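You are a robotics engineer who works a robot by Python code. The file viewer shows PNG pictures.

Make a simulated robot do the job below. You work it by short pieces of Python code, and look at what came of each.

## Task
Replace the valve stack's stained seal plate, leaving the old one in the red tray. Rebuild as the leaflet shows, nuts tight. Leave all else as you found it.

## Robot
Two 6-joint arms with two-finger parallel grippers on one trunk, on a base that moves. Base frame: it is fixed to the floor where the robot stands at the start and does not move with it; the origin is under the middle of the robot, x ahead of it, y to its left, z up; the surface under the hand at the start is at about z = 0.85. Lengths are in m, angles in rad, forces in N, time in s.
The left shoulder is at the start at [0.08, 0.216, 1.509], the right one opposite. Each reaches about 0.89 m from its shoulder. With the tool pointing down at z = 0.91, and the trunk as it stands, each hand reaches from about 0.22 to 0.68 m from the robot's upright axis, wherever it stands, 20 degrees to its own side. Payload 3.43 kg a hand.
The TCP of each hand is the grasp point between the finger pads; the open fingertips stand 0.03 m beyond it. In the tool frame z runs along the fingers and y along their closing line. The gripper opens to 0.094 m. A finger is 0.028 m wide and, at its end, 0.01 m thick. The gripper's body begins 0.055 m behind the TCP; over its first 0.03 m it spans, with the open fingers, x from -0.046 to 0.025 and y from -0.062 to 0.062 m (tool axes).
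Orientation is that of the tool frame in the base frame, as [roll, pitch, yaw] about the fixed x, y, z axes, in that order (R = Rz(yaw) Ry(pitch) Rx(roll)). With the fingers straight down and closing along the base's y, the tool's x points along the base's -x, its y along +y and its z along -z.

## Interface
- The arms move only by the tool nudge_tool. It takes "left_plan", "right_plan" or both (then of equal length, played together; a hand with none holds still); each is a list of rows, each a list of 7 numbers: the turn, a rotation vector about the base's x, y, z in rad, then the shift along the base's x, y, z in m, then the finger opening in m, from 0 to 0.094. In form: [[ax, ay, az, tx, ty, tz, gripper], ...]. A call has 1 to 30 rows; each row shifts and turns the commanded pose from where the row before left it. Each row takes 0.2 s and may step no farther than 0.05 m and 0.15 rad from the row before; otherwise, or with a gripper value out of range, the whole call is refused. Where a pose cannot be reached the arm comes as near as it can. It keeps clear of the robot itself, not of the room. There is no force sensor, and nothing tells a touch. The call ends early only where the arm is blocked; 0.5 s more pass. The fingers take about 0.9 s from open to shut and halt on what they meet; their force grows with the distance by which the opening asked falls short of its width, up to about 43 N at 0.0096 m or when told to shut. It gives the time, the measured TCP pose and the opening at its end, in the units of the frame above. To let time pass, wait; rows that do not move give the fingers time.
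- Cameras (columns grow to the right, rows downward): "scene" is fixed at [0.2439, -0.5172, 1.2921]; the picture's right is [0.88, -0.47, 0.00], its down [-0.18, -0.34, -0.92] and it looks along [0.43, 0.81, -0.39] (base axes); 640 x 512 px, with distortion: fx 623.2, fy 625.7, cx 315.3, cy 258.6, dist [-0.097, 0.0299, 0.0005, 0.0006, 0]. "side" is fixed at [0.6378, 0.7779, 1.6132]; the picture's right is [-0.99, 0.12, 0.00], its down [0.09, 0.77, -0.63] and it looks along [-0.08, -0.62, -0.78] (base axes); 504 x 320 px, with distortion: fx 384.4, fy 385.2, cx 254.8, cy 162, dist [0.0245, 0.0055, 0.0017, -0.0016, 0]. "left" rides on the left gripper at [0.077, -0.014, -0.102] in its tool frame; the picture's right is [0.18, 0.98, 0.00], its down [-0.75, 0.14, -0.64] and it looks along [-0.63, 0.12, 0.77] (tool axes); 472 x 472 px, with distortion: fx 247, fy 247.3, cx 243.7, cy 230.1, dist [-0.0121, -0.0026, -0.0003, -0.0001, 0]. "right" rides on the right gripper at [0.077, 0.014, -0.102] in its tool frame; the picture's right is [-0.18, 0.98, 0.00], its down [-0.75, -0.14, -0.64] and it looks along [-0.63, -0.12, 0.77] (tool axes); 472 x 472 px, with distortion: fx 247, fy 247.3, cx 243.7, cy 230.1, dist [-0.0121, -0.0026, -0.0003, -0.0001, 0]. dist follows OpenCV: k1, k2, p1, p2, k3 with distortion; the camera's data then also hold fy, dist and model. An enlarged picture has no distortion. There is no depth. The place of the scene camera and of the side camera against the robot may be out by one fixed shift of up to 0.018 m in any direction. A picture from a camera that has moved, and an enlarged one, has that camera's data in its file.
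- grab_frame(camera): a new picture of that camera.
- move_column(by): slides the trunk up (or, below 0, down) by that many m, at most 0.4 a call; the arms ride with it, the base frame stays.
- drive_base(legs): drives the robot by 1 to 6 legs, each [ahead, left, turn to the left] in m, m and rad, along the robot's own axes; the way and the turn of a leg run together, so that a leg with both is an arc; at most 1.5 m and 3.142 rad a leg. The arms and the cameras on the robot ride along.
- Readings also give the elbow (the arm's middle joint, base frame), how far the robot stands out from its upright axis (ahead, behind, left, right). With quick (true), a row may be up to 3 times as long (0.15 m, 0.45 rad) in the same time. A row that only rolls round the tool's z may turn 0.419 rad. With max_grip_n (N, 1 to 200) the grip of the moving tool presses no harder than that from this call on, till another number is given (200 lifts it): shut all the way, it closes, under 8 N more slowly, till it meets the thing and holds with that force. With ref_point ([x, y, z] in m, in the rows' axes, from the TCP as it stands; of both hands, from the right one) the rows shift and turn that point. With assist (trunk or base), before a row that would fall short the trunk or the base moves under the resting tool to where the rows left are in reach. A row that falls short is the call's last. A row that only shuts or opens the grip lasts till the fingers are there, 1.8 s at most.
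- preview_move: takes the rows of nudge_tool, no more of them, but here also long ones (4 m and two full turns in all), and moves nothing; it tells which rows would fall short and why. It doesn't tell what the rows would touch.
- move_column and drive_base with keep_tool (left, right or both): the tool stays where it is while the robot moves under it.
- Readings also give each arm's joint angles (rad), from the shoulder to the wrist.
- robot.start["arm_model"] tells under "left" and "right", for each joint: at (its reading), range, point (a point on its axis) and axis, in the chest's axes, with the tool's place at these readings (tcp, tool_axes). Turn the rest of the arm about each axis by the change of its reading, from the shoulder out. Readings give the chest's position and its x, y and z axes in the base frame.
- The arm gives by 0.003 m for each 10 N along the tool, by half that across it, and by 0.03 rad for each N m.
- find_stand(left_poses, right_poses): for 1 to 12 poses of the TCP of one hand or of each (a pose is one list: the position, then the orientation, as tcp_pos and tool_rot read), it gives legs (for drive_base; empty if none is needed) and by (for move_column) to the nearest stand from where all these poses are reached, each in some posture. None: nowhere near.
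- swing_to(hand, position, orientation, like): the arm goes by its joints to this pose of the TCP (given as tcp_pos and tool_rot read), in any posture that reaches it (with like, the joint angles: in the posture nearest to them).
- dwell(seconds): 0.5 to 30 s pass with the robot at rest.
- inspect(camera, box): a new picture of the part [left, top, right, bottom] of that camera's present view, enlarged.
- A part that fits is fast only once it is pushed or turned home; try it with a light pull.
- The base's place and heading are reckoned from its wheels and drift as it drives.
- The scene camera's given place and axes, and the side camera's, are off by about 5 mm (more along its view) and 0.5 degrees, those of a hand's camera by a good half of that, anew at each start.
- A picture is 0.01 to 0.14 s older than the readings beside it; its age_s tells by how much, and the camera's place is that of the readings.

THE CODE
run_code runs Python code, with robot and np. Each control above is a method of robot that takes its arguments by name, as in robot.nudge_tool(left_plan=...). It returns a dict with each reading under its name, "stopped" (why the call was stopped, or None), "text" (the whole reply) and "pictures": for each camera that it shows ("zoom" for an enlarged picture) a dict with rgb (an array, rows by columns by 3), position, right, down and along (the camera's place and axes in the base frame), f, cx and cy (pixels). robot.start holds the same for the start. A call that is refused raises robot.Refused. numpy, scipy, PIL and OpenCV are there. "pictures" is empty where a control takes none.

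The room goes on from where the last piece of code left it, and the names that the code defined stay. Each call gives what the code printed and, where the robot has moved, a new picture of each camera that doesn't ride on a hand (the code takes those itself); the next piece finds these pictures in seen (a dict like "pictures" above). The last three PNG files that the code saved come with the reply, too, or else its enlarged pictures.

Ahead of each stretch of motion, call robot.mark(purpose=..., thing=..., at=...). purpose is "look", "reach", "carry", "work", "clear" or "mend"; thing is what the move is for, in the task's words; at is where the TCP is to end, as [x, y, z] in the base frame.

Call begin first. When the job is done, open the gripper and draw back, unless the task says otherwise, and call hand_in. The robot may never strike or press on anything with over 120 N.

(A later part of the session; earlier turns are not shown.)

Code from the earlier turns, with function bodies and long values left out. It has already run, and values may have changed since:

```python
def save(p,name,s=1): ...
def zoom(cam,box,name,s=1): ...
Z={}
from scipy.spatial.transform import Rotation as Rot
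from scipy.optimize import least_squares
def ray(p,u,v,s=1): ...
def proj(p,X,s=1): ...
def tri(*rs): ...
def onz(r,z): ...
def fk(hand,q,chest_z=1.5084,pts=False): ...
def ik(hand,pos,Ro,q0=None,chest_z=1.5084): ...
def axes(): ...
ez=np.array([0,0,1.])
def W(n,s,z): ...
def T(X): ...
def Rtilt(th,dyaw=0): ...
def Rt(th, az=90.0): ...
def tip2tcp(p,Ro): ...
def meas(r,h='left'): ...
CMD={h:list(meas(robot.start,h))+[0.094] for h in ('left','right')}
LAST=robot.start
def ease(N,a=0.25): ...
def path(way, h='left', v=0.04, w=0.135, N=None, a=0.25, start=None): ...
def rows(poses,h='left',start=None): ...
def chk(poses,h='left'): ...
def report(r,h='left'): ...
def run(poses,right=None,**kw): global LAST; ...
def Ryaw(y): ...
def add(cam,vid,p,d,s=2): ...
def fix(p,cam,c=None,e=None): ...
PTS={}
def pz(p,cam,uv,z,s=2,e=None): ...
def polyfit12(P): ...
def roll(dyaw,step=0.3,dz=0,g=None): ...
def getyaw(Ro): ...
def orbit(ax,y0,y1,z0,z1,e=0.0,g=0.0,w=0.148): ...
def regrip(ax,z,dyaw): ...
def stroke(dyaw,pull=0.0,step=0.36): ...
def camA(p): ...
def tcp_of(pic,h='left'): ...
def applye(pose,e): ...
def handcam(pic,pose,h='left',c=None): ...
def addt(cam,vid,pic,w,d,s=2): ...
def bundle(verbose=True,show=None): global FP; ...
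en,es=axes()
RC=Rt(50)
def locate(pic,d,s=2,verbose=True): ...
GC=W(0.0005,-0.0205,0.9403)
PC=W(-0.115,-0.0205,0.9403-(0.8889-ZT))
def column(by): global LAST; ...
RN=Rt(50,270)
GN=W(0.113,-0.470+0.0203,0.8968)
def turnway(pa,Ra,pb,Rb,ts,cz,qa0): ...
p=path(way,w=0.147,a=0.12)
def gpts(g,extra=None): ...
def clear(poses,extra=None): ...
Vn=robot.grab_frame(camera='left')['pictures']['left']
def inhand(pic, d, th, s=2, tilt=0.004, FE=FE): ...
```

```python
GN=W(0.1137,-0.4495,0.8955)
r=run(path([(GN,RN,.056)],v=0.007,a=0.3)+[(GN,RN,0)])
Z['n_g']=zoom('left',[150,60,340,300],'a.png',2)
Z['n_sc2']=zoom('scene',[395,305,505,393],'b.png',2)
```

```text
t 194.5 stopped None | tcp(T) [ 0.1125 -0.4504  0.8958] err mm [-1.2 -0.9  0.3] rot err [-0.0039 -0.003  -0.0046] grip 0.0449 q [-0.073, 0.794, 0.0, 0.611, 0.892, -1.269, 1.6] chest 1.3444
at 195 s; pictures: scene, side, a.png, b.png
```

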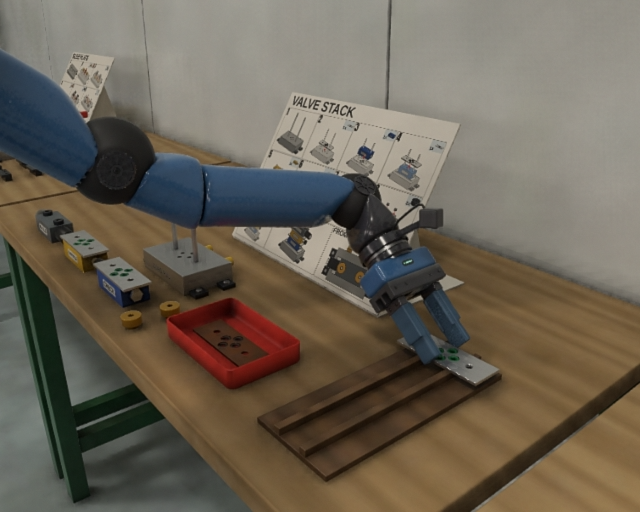

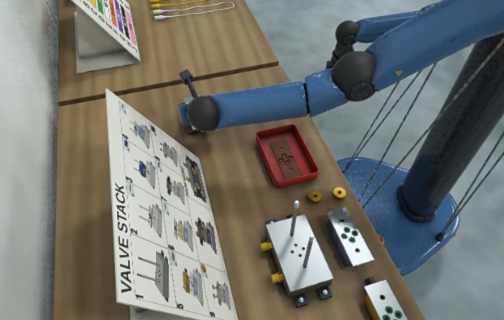

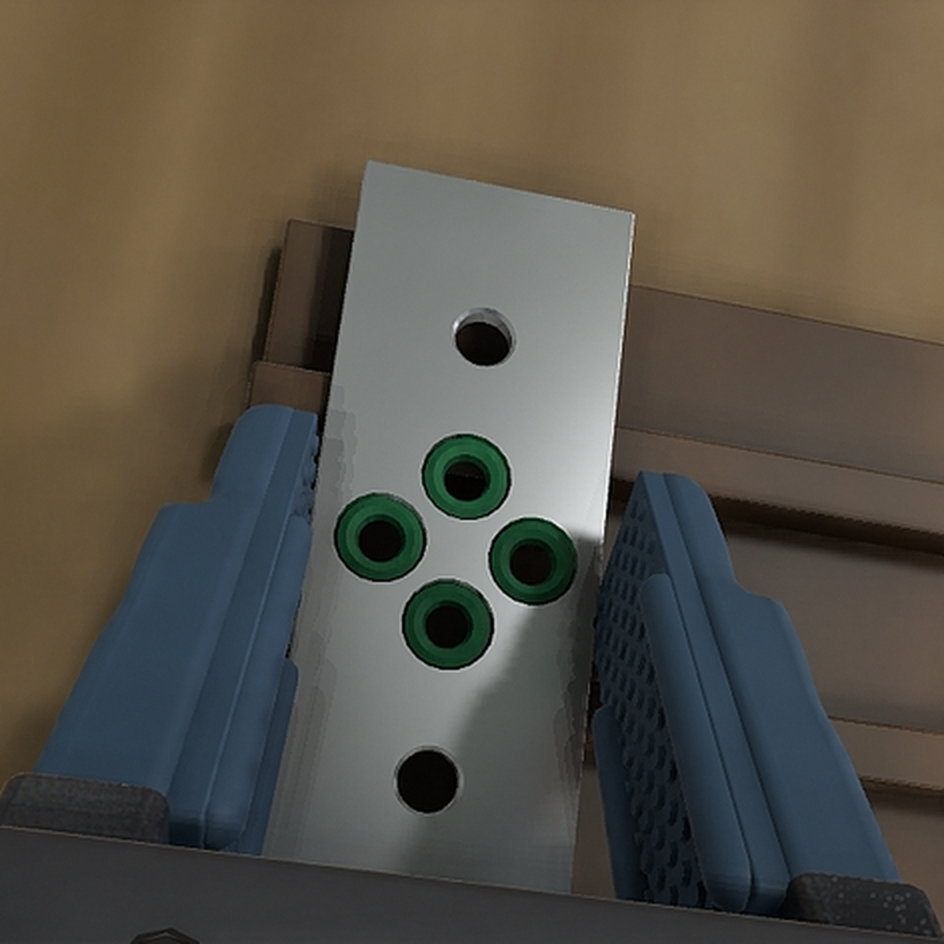

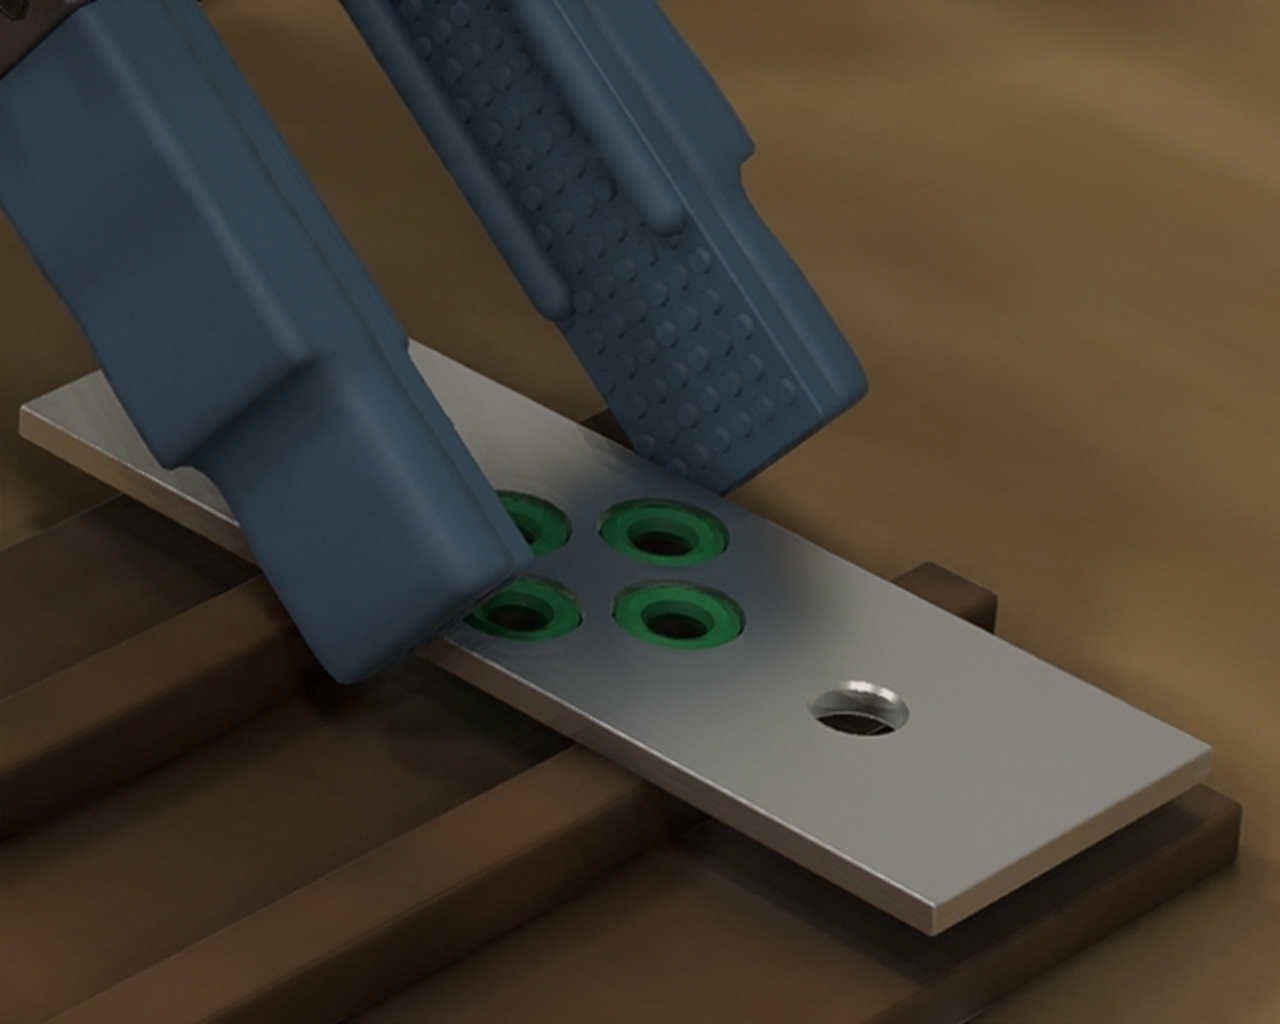

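```python
e_new=inhand(Z['n_g'],dict(hf=(484,337),hn=(429,779),rf=(467,476),rn=(448,624),rl=(381,537),rr=(533,561),cl=(368,160),cr=(634,213)),50)
robot.mark(purpose='carry',thing='new seal plate',at=list(map(float,W(0,-0.0203,0.914))))
print(LAST['trunk travel left (down, up)'])
r=column(0.165)
Z['n_g2']=zoom('left',[150,60,340,300],'a.png',1)
A=CMD['left'][0];B=W(0.0006,e_new[1],1.009+0.0043+0.008+e_new[2]);print(T(A),T(B))
ts=[.17,.34,.5,.66,.83]
tw=turnway(A,RN,W(0,-0.08,1.05),RC,ts,LAST['chest position'][2],LAST['left_joint angles'])
for q in tw: print(T(q[0]),q[1][:,2])
ex=[[x,y,z] for y in(-.023,.023) for x,z in((.0337,.082),(-.049,-.016),(-.008,.033))]
way=[(q[0]+ez*dz,q[1],0) for q,dz in zip(tw,[.012,.02,.022,.022,.018])]+[(W(0,-0.075,1.058),Rt(49),0),(B,RC,0,2)]
p=path(way,w=0.147,a=0.12);chk(p);clear(p,ex);print(robot.preview_move(left_plan=rows(p[:30]))['text'])
```

```text
tcp in part mm [ -0.  -20.3  24.1] rot mrad [-0.6  0.9 -1.9] res 0.6
[-0.675, 0.165]
t 197.1 stopped None | tcp(T) [ 0.1131 -0.4508  1.0612] err mm [-0.6 -1.3  0.7] rot err [-0.0039 -0.003  -0.0026] grip 0.0449 q [-0.073, 0.794, 0.0, 0.613, 0.89, -1.269, 1.604] chest 1.5079
[ 0.1137 -0.4495  1.0605] [ 0.0006 -0.0203  1.0454]
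[ 0.0957 -0.397   1.0151] [ 0.0776 -0.5484 -0.8326]
[ 0.082  -0.3329  0.9846] [ 0.0401 -0.2831 -0.9582]
[ 0.0698 -0.2667  0.9734] [ 0.0144 -0.0035 -0.9999]
[ 0.0549 -0.1999  0.9806] [-0.0146  0.2774 -0.9606]
[ 0.0324 -0.1343  1.0073] [-0.0625  0.5457 -0.8356]
left 31 rows; worst 0.0 at 0 min [-0.07  0.3   0.    0.61 -0.88 -1.83 -1.62] max [ 0.11  0.8   0.    1.43  0.88 -1.27  1.59]
lowest [1.029 1.024 1.016 1.002 0.988 0.975 0.962 0.951 0.941 0.932 0.924 0.919 0.915 0.913 0.913 0.913 0.915 0.918 0.923 0.932 0.943 0.956 0.97  0.989
 1.01  1.026 1.027 1.024 1.02  1.017 1.015]
leaflet 0.092 studs [0.274 0.274 0.273 0.272 0.272 0.27  0.267 0.265 0.256 0.249 0.242 0.231 0.215 0.2   0.187 0.176 0.16  0.136 0.114 0.092 0.073 0.057 0.031 0.012
 0.024 0.039 0.031 0.027 0.031 0.036 0.037]
every row is in reach
at 197 s; pictures: scene, side, a.png
```

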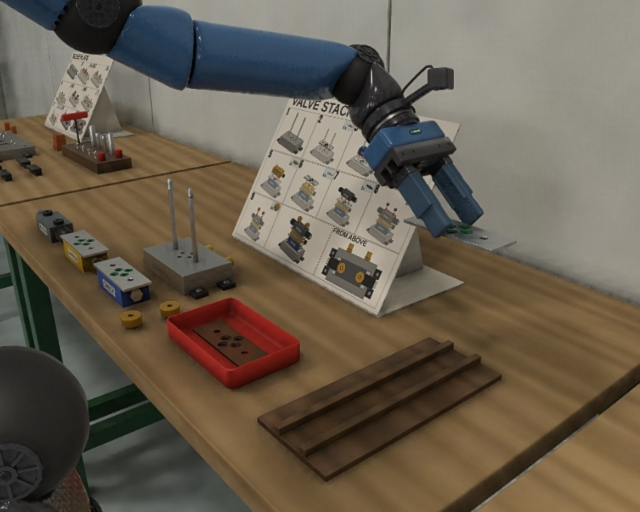

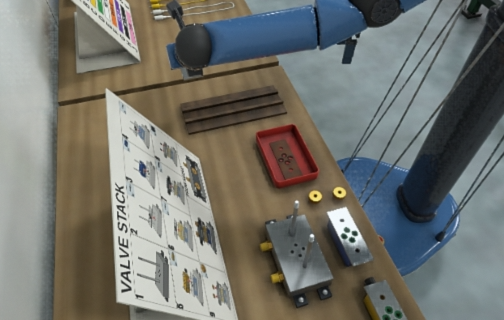

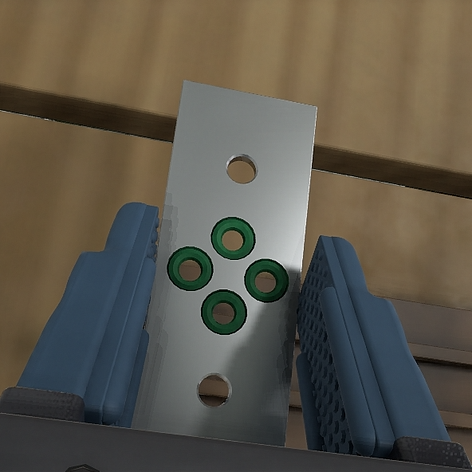

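```python
pos=[W(.10,-.40,1.055),W(.085,-.345,1.05),W(.07,-.29,1.048),W(.055,-.23,1.052),W(.035,-.17,1.06)]
way=[(pp,q[1],0) for pp,q in zip(pos,tw)]+[(W(0.008,-0.095,1.064),RC,0),(W(.0006,-0.028,1.058),RC,0),(B,RC,0,3)]
p=path(way,w=0.147,a=0.1);chk(p);clear(p,ex)
t=robot.preview_move(left_plan=rows(p[:30]))['text'];print(t)
```

```text
left 31 rows; worst 0.0 at 0 min [-0.1   0.3   0.    0.61 -0.89 -1.89 -1.64] max [ 0.11  0.8   0.    1.44  0.88 -1.28  1.59]
lowest [1.03  1.027 1.022 1.014 1.006 0.998 0.991 0.984 0.978 0.973 0.969 0.967 0.965 0.965 0.965 0.965 0.967 0.969 0.973 0.979 0.986 0.994 1.002 1.012
 1.022 1.031 1.034 1.03  1.024 1.018 1.015]
leaflet 0.115 studs [0.275 0.277 0.28  0.284 0.286 0.286 0.287 0.281 0.277 0.271 0.264 0.255 0.244 0.234 0.224 0.209 0.186 0.163 0.142 0.122 0.104 0.087 0.069 0.045
 0.025 0.027 0.04  0.034 0.038 0.038 0.037]
every row is in reach
at 197 s; pictures: scene, side
```

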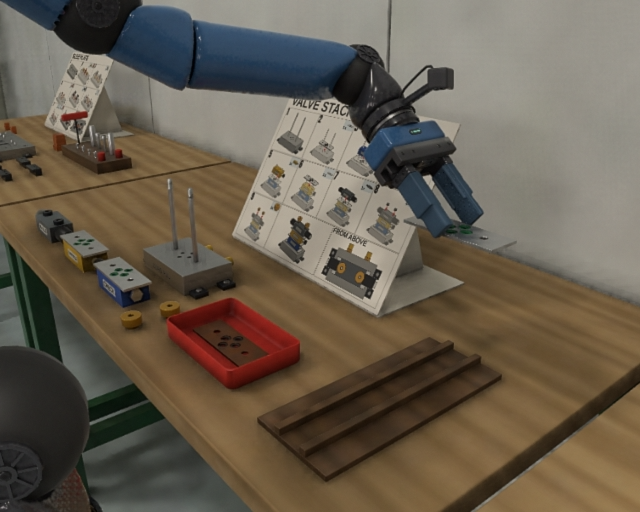

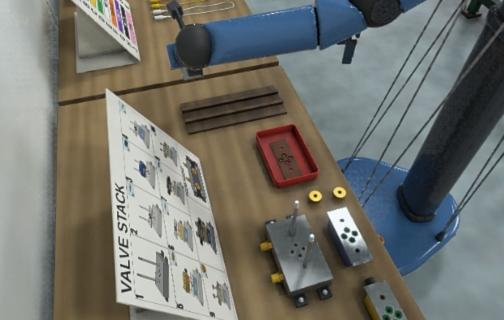

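```python
way[-1]=(B,RC,0,2.0)
p=path(way,w=0.148,a=0.09);print(len(p))
r=run(p)
Z['ni_l']=zoom('left',[150,60,340,300],'a.png',2)
Z['ni_sc']=zoom('scene',[135,150,235,230],'b.png',2)
Z['ni_sd']=zoom('side',[270,175,350,265],'c.png',2)
```

```text
30
t 203.3 stopped None | tcp(T) [-0.0004 -0.0217  1.0456] err mm [-1.  -1.5  0.2] rot err [ 0.0044  0.0057 -0.0031] grip 0.0449 q [0.103, 0.298, 0.0, 1.4, -0.887, -1.714, -1.625] chest 1.508
at 203 s; pictures: scene, side, a.png, b.png, c.png
```

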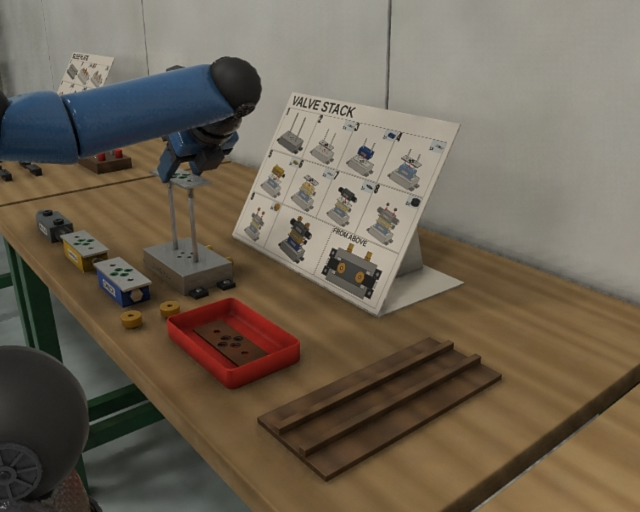

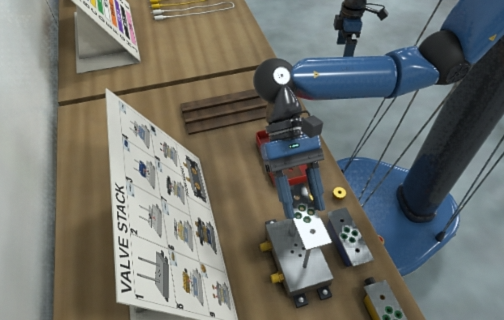

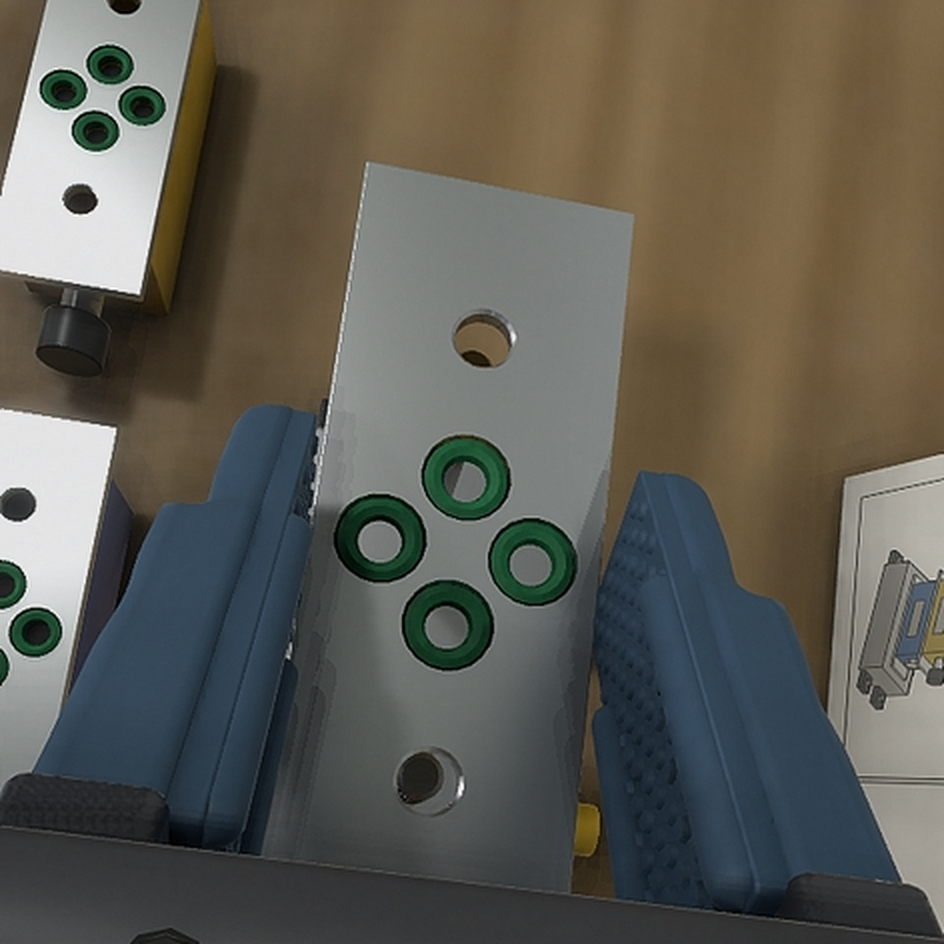

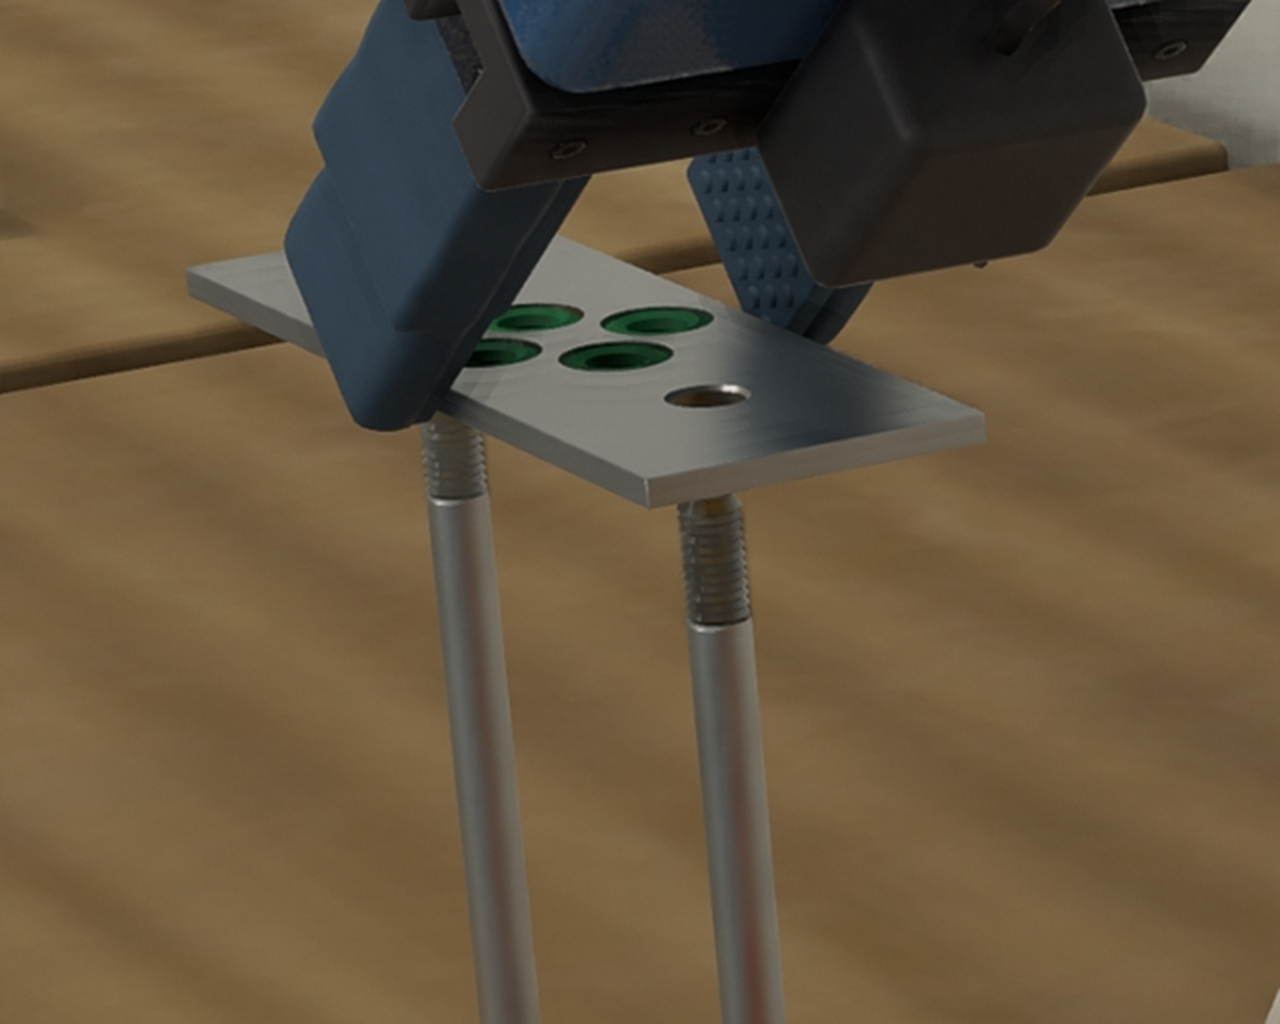

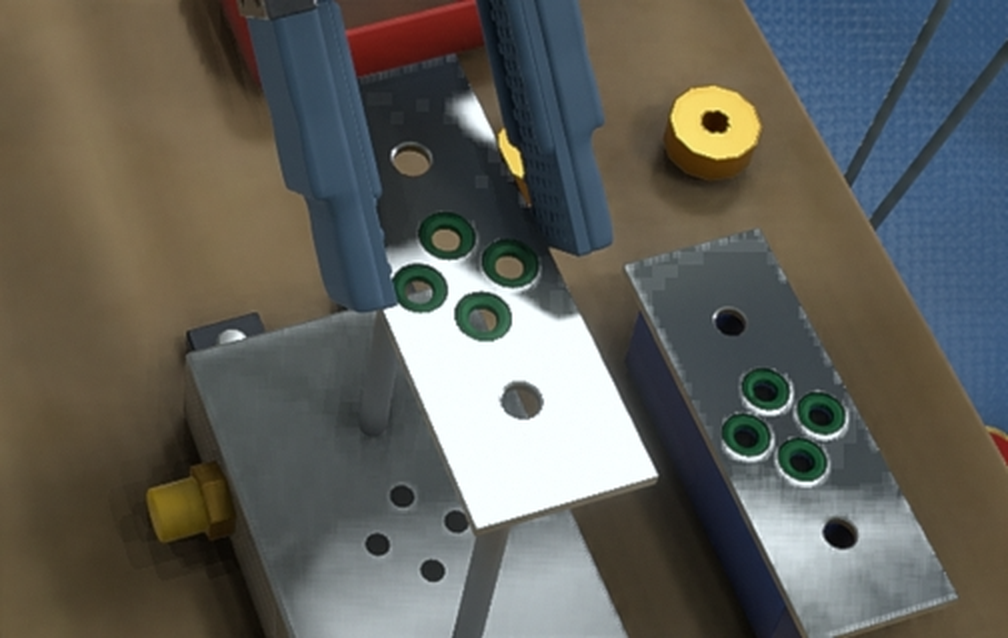

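```python
def partcam(pic,e,th):
    t=np.radians(th);R0_=np.stack([[0,np.cos(t),np.sin(t)],[1,0,0],[0,np.sin(t),-np.cos(t)]],1)
    return handcam(pic,(e[:3],Rot.from_rotvec(e[3:]).as_matrix()@R0_))
e=inhand(Z['ni_l'],dict(hf=(484,338),hn=(429,780),rf=(467,477),rn=(448,625),rl=(381,537),rr=(533,562),cl=(367,161),cr=(634,213)),50)
pc=partcam(Z['ni_l'],e,50);dz=-(1.0456-e[2]-1.009);print(dz)
print('near stud',onz(ray(pc,419,776,2),dz),'far stud edge',onz(ray(pc,476,350,2),dz))
sc=fix(Z['ni_sc'],'scene');zt=1.0456-e[2]
print('scene: hole',T(onz(ray(sc,707,396,2),zt)),'FR',T(onz(ray(sc,648,479,2),zt)),'BR',T(onz(ray(sc,985,414,2),zt)),'FL',T(onz(ray(sc,187,269,2),zt)))
sd=fix(Z['ni_sd'],'side')
print('tri hole R',tri(ray(sc,707,396,2),ray(sd,411,159,2))[0].round(4),T(tri(ray(sc,707,396,2),ray(sd,411,159,2))[0]),'FL',T(tri(ray(sc,187,269,2),ray(sd,657,478,2))[0]),'studs',T(PTS['studL']),T(PTS['studR']))
```

```text
tcp in part mm [ -0.  -20.1  24. ] rot mrad [-0.5  1.4 -2.8] res 0.8
-0.012602517410778669
near stud [-0.0005 -0.0346 -0.0126] far stud edge [ 0.      0.0407 -0.0126]
scene: hole [ 0.0001 -0.0372  1.0216] FR [-0.0229 -0.0657  1.0216] BR [ 0.0225 -0.0661  1.0216] FL [-0.0231  0.0615  1.0216]
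tri hole R [0.5134 0.402  1.0218] [-0.0002 -0.0379  1.0218] FL [-0.0229  0.0623  1.0214] studs [0.     0.036  1.0089] [-0.0001 -0.036   1.0089]
at 203 s; pictures: none, as the robot has not moved
```

```python
B2=B+es*.0012-en*.0002
r=run(path([(B2-ez*.003,RC,0),(B2-ez*.022,RC,0)],v=0.004,a=0.2))
Z['ni_l2']=zoom('left',[150,60,340,300],'a.png',2)
Z['ni_sc2']=zoom('scene',[135,150,235,230],'b.png',2)
```

```text
t 205.0 stopped None | tcp(T) [-0.0008 -0.0202  1.0237] err mm [-1.2 -1.2  0.3] rot err [ 0.0024  0.0054 -0.0031] grip 0.0449 q [0.106, 0.298, 0.0, 1.333, -0.88, -1.669, -1.576] chest 1.508
at 205 s; pictures: scene, side, a.png, b.png
```

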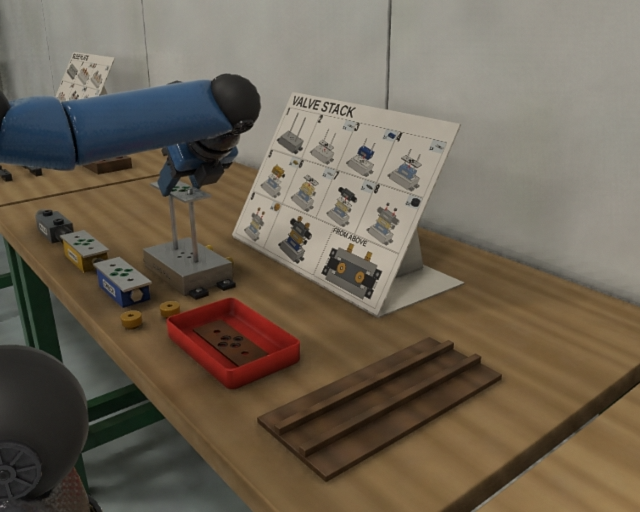

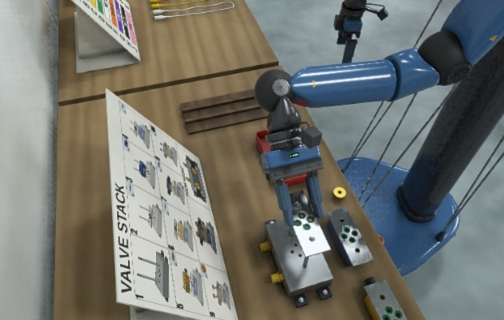

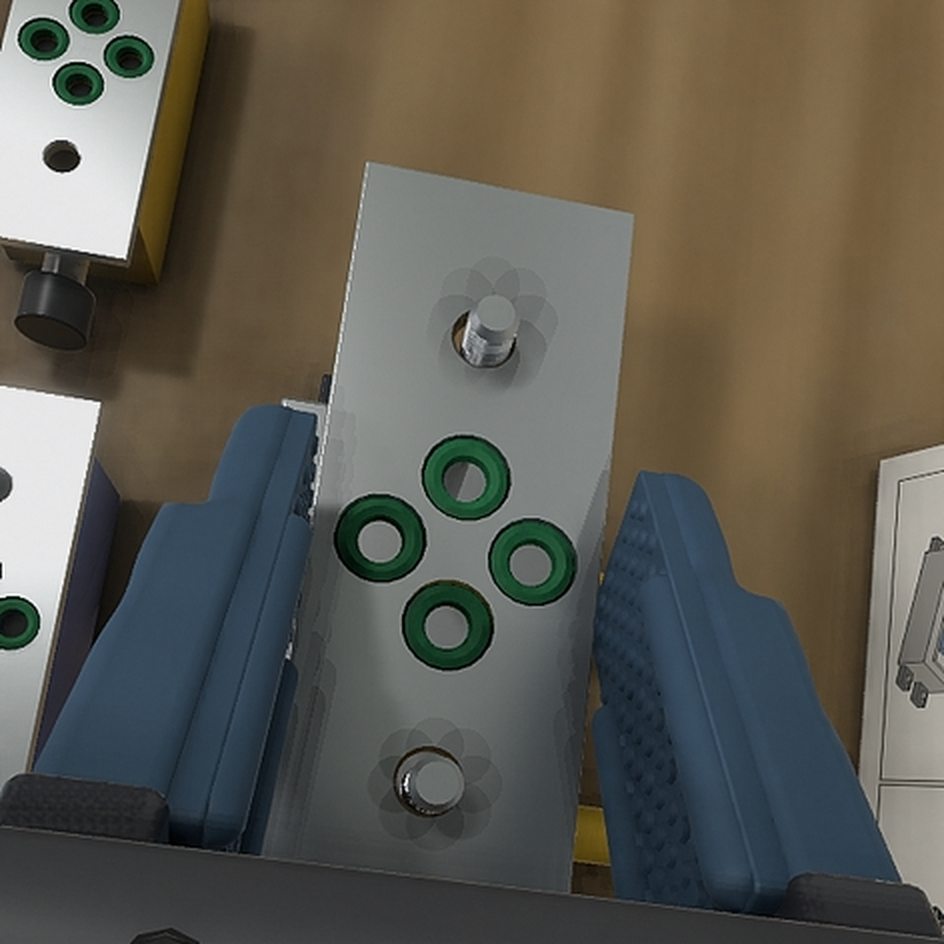

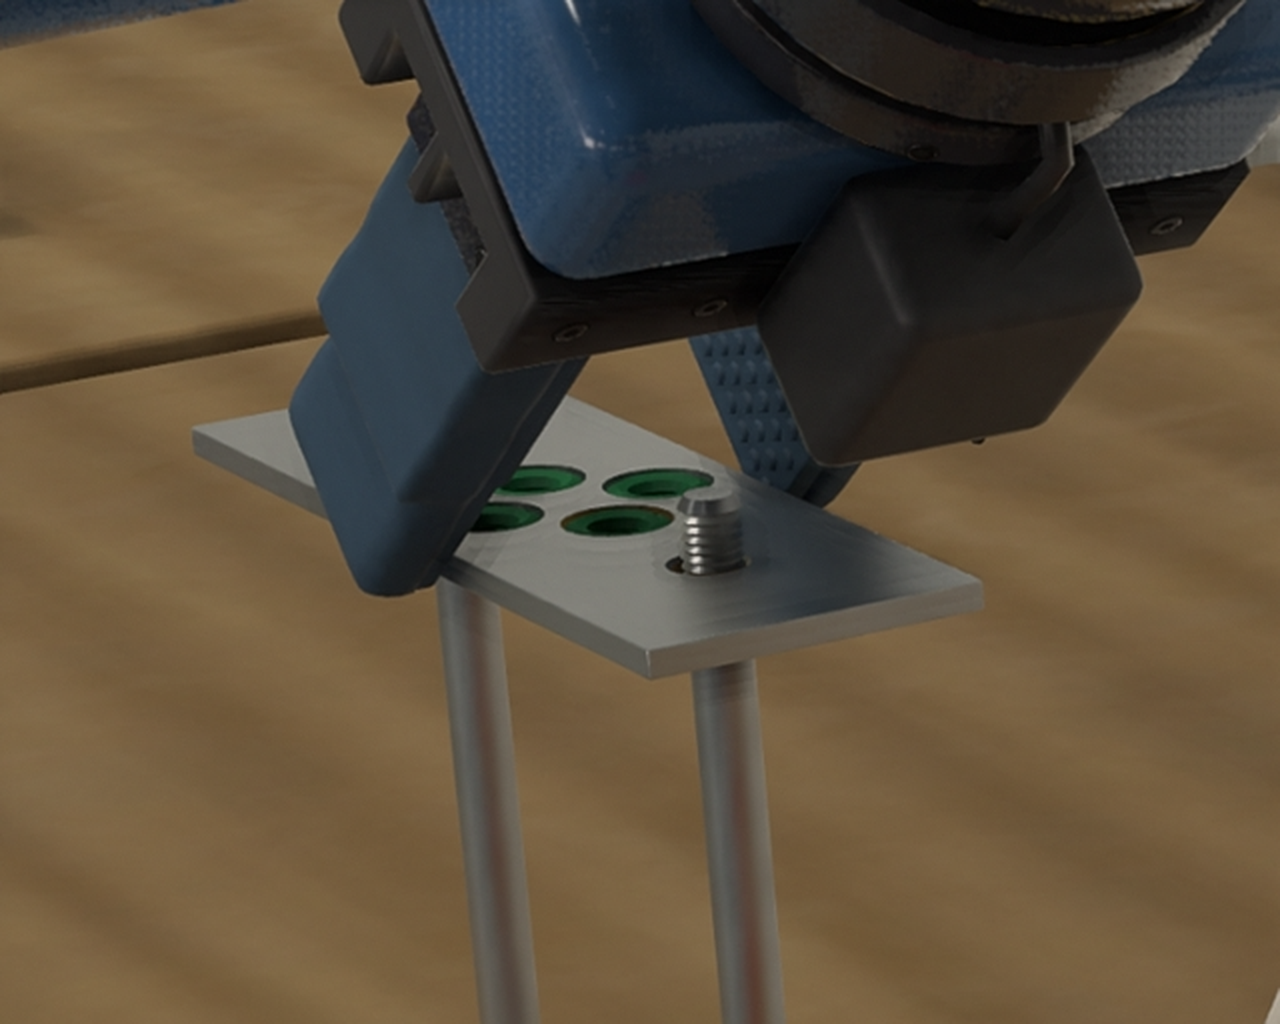

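```python
GPN=W(0.0007,-0.0205,0.9138)
r=run(path([(W(0.0008,-0.0200,0.935),RC,0),(GPN,RC,0,2)],v=0.015,a=0.25))
zoom('scene',[140,215,230,287],'c.png',1)
robot.mark(purpose='clear',thing='new seal plate',at=list(map(float,W(0,-0.08,0.955))))
r=run([(GPN,RC,0.060)])
Z['np_l']=zoom('left',[150,60,340,300],'a.png',2)
Z['np_sc']=zoom('scene',[140,215,230,287],'b.png',2)
```

```text
t 207.5 stopped None | tcp(T) [ 0.0005 -0.0206  0.9148] err mm [-0.2 -0.1  1. ] rot err [ 0.0024  0.0054 -0.0021] grip 0.0449 q [0.105, 0.401, 0.0, 0.824, -0.888, -1.41, -1.258] chest 1.508
t 208.3 stopped None | tcp(T) [ 0.0007 -0.0208  0.9148] err mm [-0.  -0.3  1. ] rot err [ 0.0028  0.0035 -0.0034] grip 0.0597 q [0.105, 0.401, 0.0, 0.822, -0.888, -1.408, -1.258] chest 1.5078
at 208 s; pictures: scene, side, c.png, a.png, b.png
```

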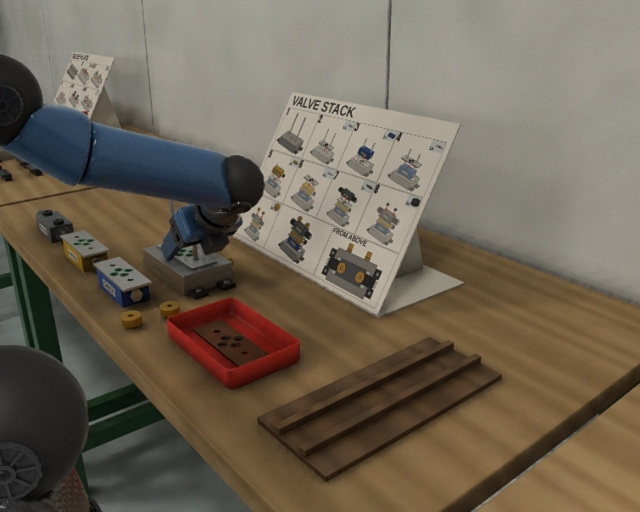

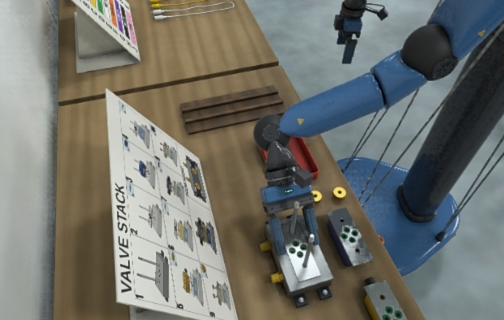

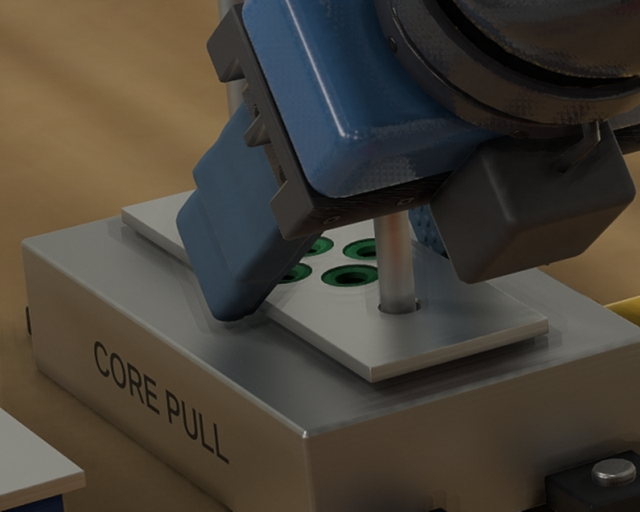

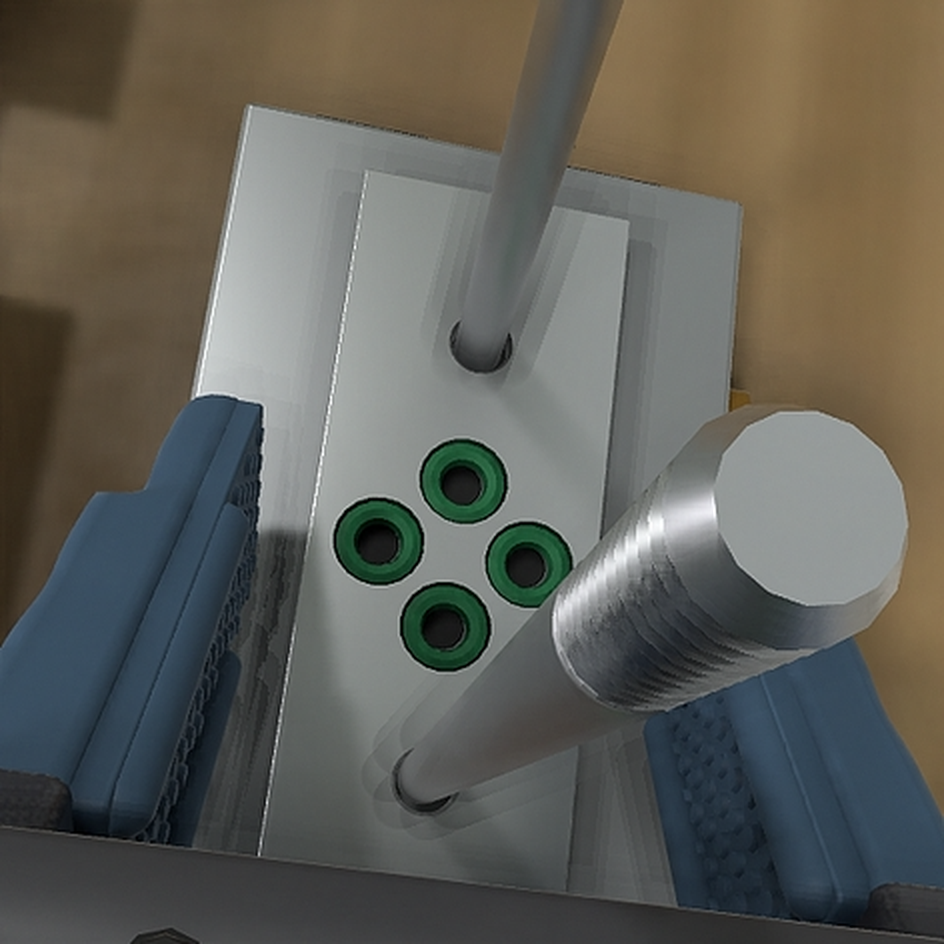

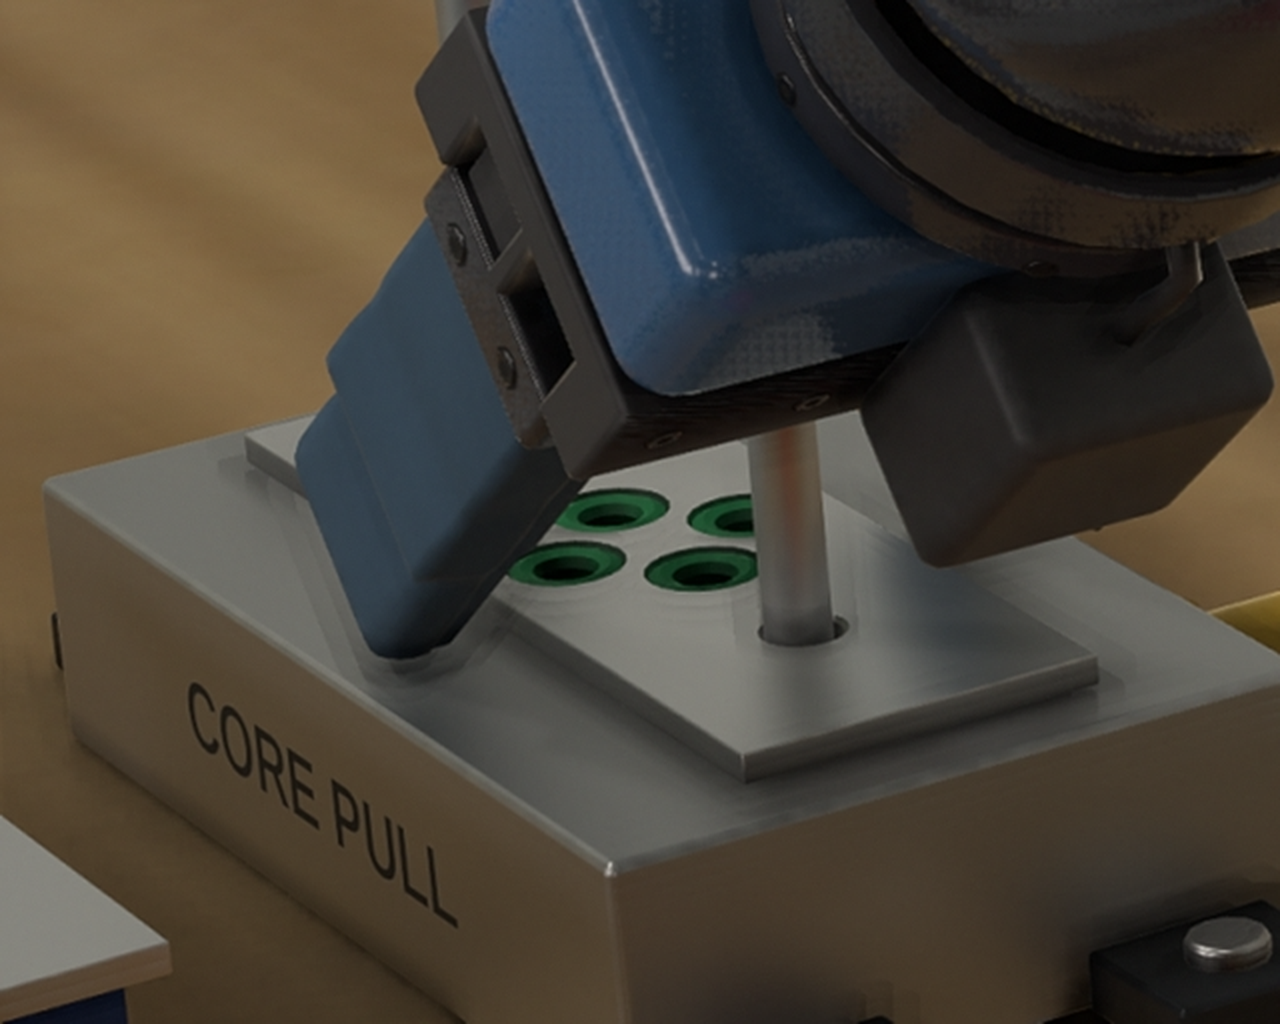

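```python
p=path([(W(0.0003,-0.027,0.924),RC,.062,1.5),(W(0.0003,-0.052,0.941),RC,.063,1.3),(W(-0.012,-0.09,0.955),RC,.064),(W(-0.065,-0.09,0.955),RC,.064),(W(-0.114,-0.045,0.935),RC,.062),(PC+ez*.006-es*.004,RC,.060,1.3),(PC-ez*.0005,RC,.058,4)],v=0.03,a=0.2)
chk(p)
for q in p: print(T(q[0]),end=' ')
robot.mark(purpose='reach',thing='check block with its seal plate',at=list(map(float,PC)))
r=run(p)
Z['c_o']=zoom('left',[150,60,340,300],'a.png',2)
```

```text
left 13 rows; worst 0.0 at 0 min [-0.07  0.01  0.    0.84 -0.88 -1.7  -1.36] max [ 0.1   0.39  0.    1.43 -0.84 -1.42 -1.26]
[ 0.0006 -0.0221  0.9171] [ 0.0003 -0.0287  0.9258] [ 0.001  -0.046   0.9378] [-0.0048 -0.0724  0.9496] [-0.0148 -0.0914  0.955 ] [-0.0447 -0.0924  0.955 ] [-0.0743 -0.0868  0.9544] [-0.0994 -0.0673  0.9472] [-0.1137 -0.0463  0.936 ] [-0.115  -0.0312  0.9179] [-0.115  -0.0228  0.9048] [-0.115  -0.0207  0.9014] [-0.115  -0.0205  0.9009] t 211.3 stopped None | tcp(T) [-0.1147 -0.0212  0.902 ] err mm [ 0.3 -0.7  1.1] rot err [ 0.0018  0.0033 -0.0054] grip 0.058 q [0.079, 0.031, 0.0, 1.292, -0.871, -1.489, -1.319] chest 1.5078
at 211 s; pictures: scene, side, a.png
```

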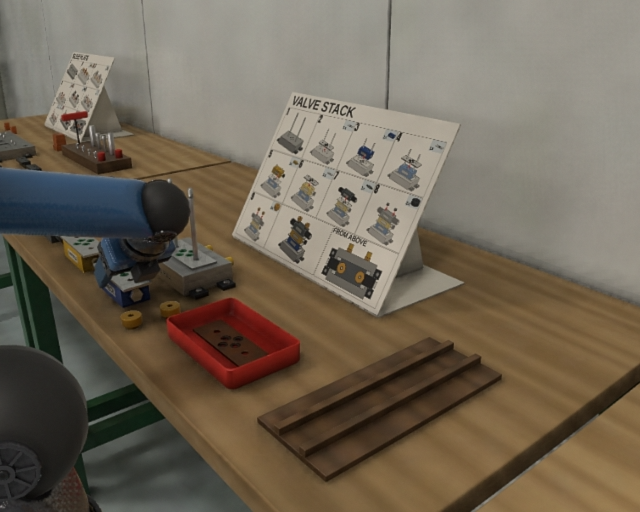

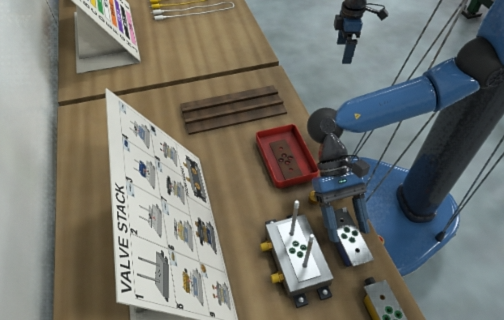

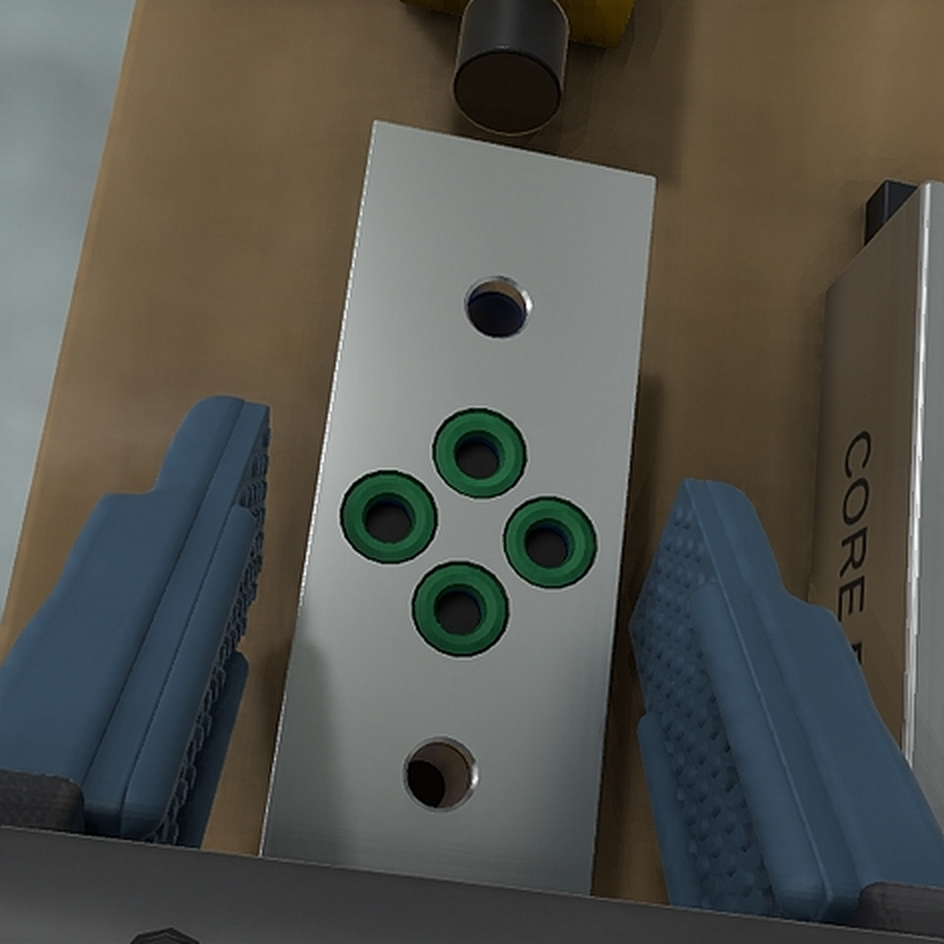

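```python
r=run([(PC-ez*.0005,RC,0)])
assert 0.043<r['left_grip_width']<0.048
robot.mark(purpose='carry',thing='check block with its seal plate',at=list(map(float,GC)))
B=W(0.0009,-0.0205,0.9403+0.126)
p=path([(PC+ez*.025,RC,0,2),(W(-0.112,-0.0205,0.99),RC,0),(W(-0.07,-0.0205,1.066),RC,0),(B+ez*.008,RC,0,1.3),(B,RC,0,4)],v=0.03,a=0.2)
chk(p);r=run(p)
Z['ci_l']=zoom('left',[150,60,340,300],'a.png',2)
Z['ci_sc']=zoom('scene',[135,150,235,230],'b.png',2)
Z['ci_sd']=zoom('side',[270,175,350,265],'c.png',2)
```

```text
t 212.4 stopped None | tcp(T) [-0.1148 -0.0209  0.9025] err mm [ 0.2 -0.4  1.6] rot err [-0.0015  0.0047 -0.0051] grip 0.0454 q [0.08, 0.03, 0.0, 1.293, -0.871, -1.489, -1.323] chest 1.5078
left 14 rows; worst 0.0 at 0 min [ 0.08 -0.02  0.    1.3  -0.9  -1.8  -1.72] max [ 0.11  0.3   0.    1.74 -0.87 -1.49 -1.32]
t 216.4 stopped None | tcp(T) [-0.0003 -0.0207  1.0668] err mm [-1.2 -0.2  0.5] rot err [-0.0012  0.0028 -0.0054] grip 0.0454 q [0.105, 0.298, 0.0, 1.471, -0.888, -1.754, -1.679] chest 1.5086
at 216 s; pictures: scene, side, a.png, b.png, c.png
```

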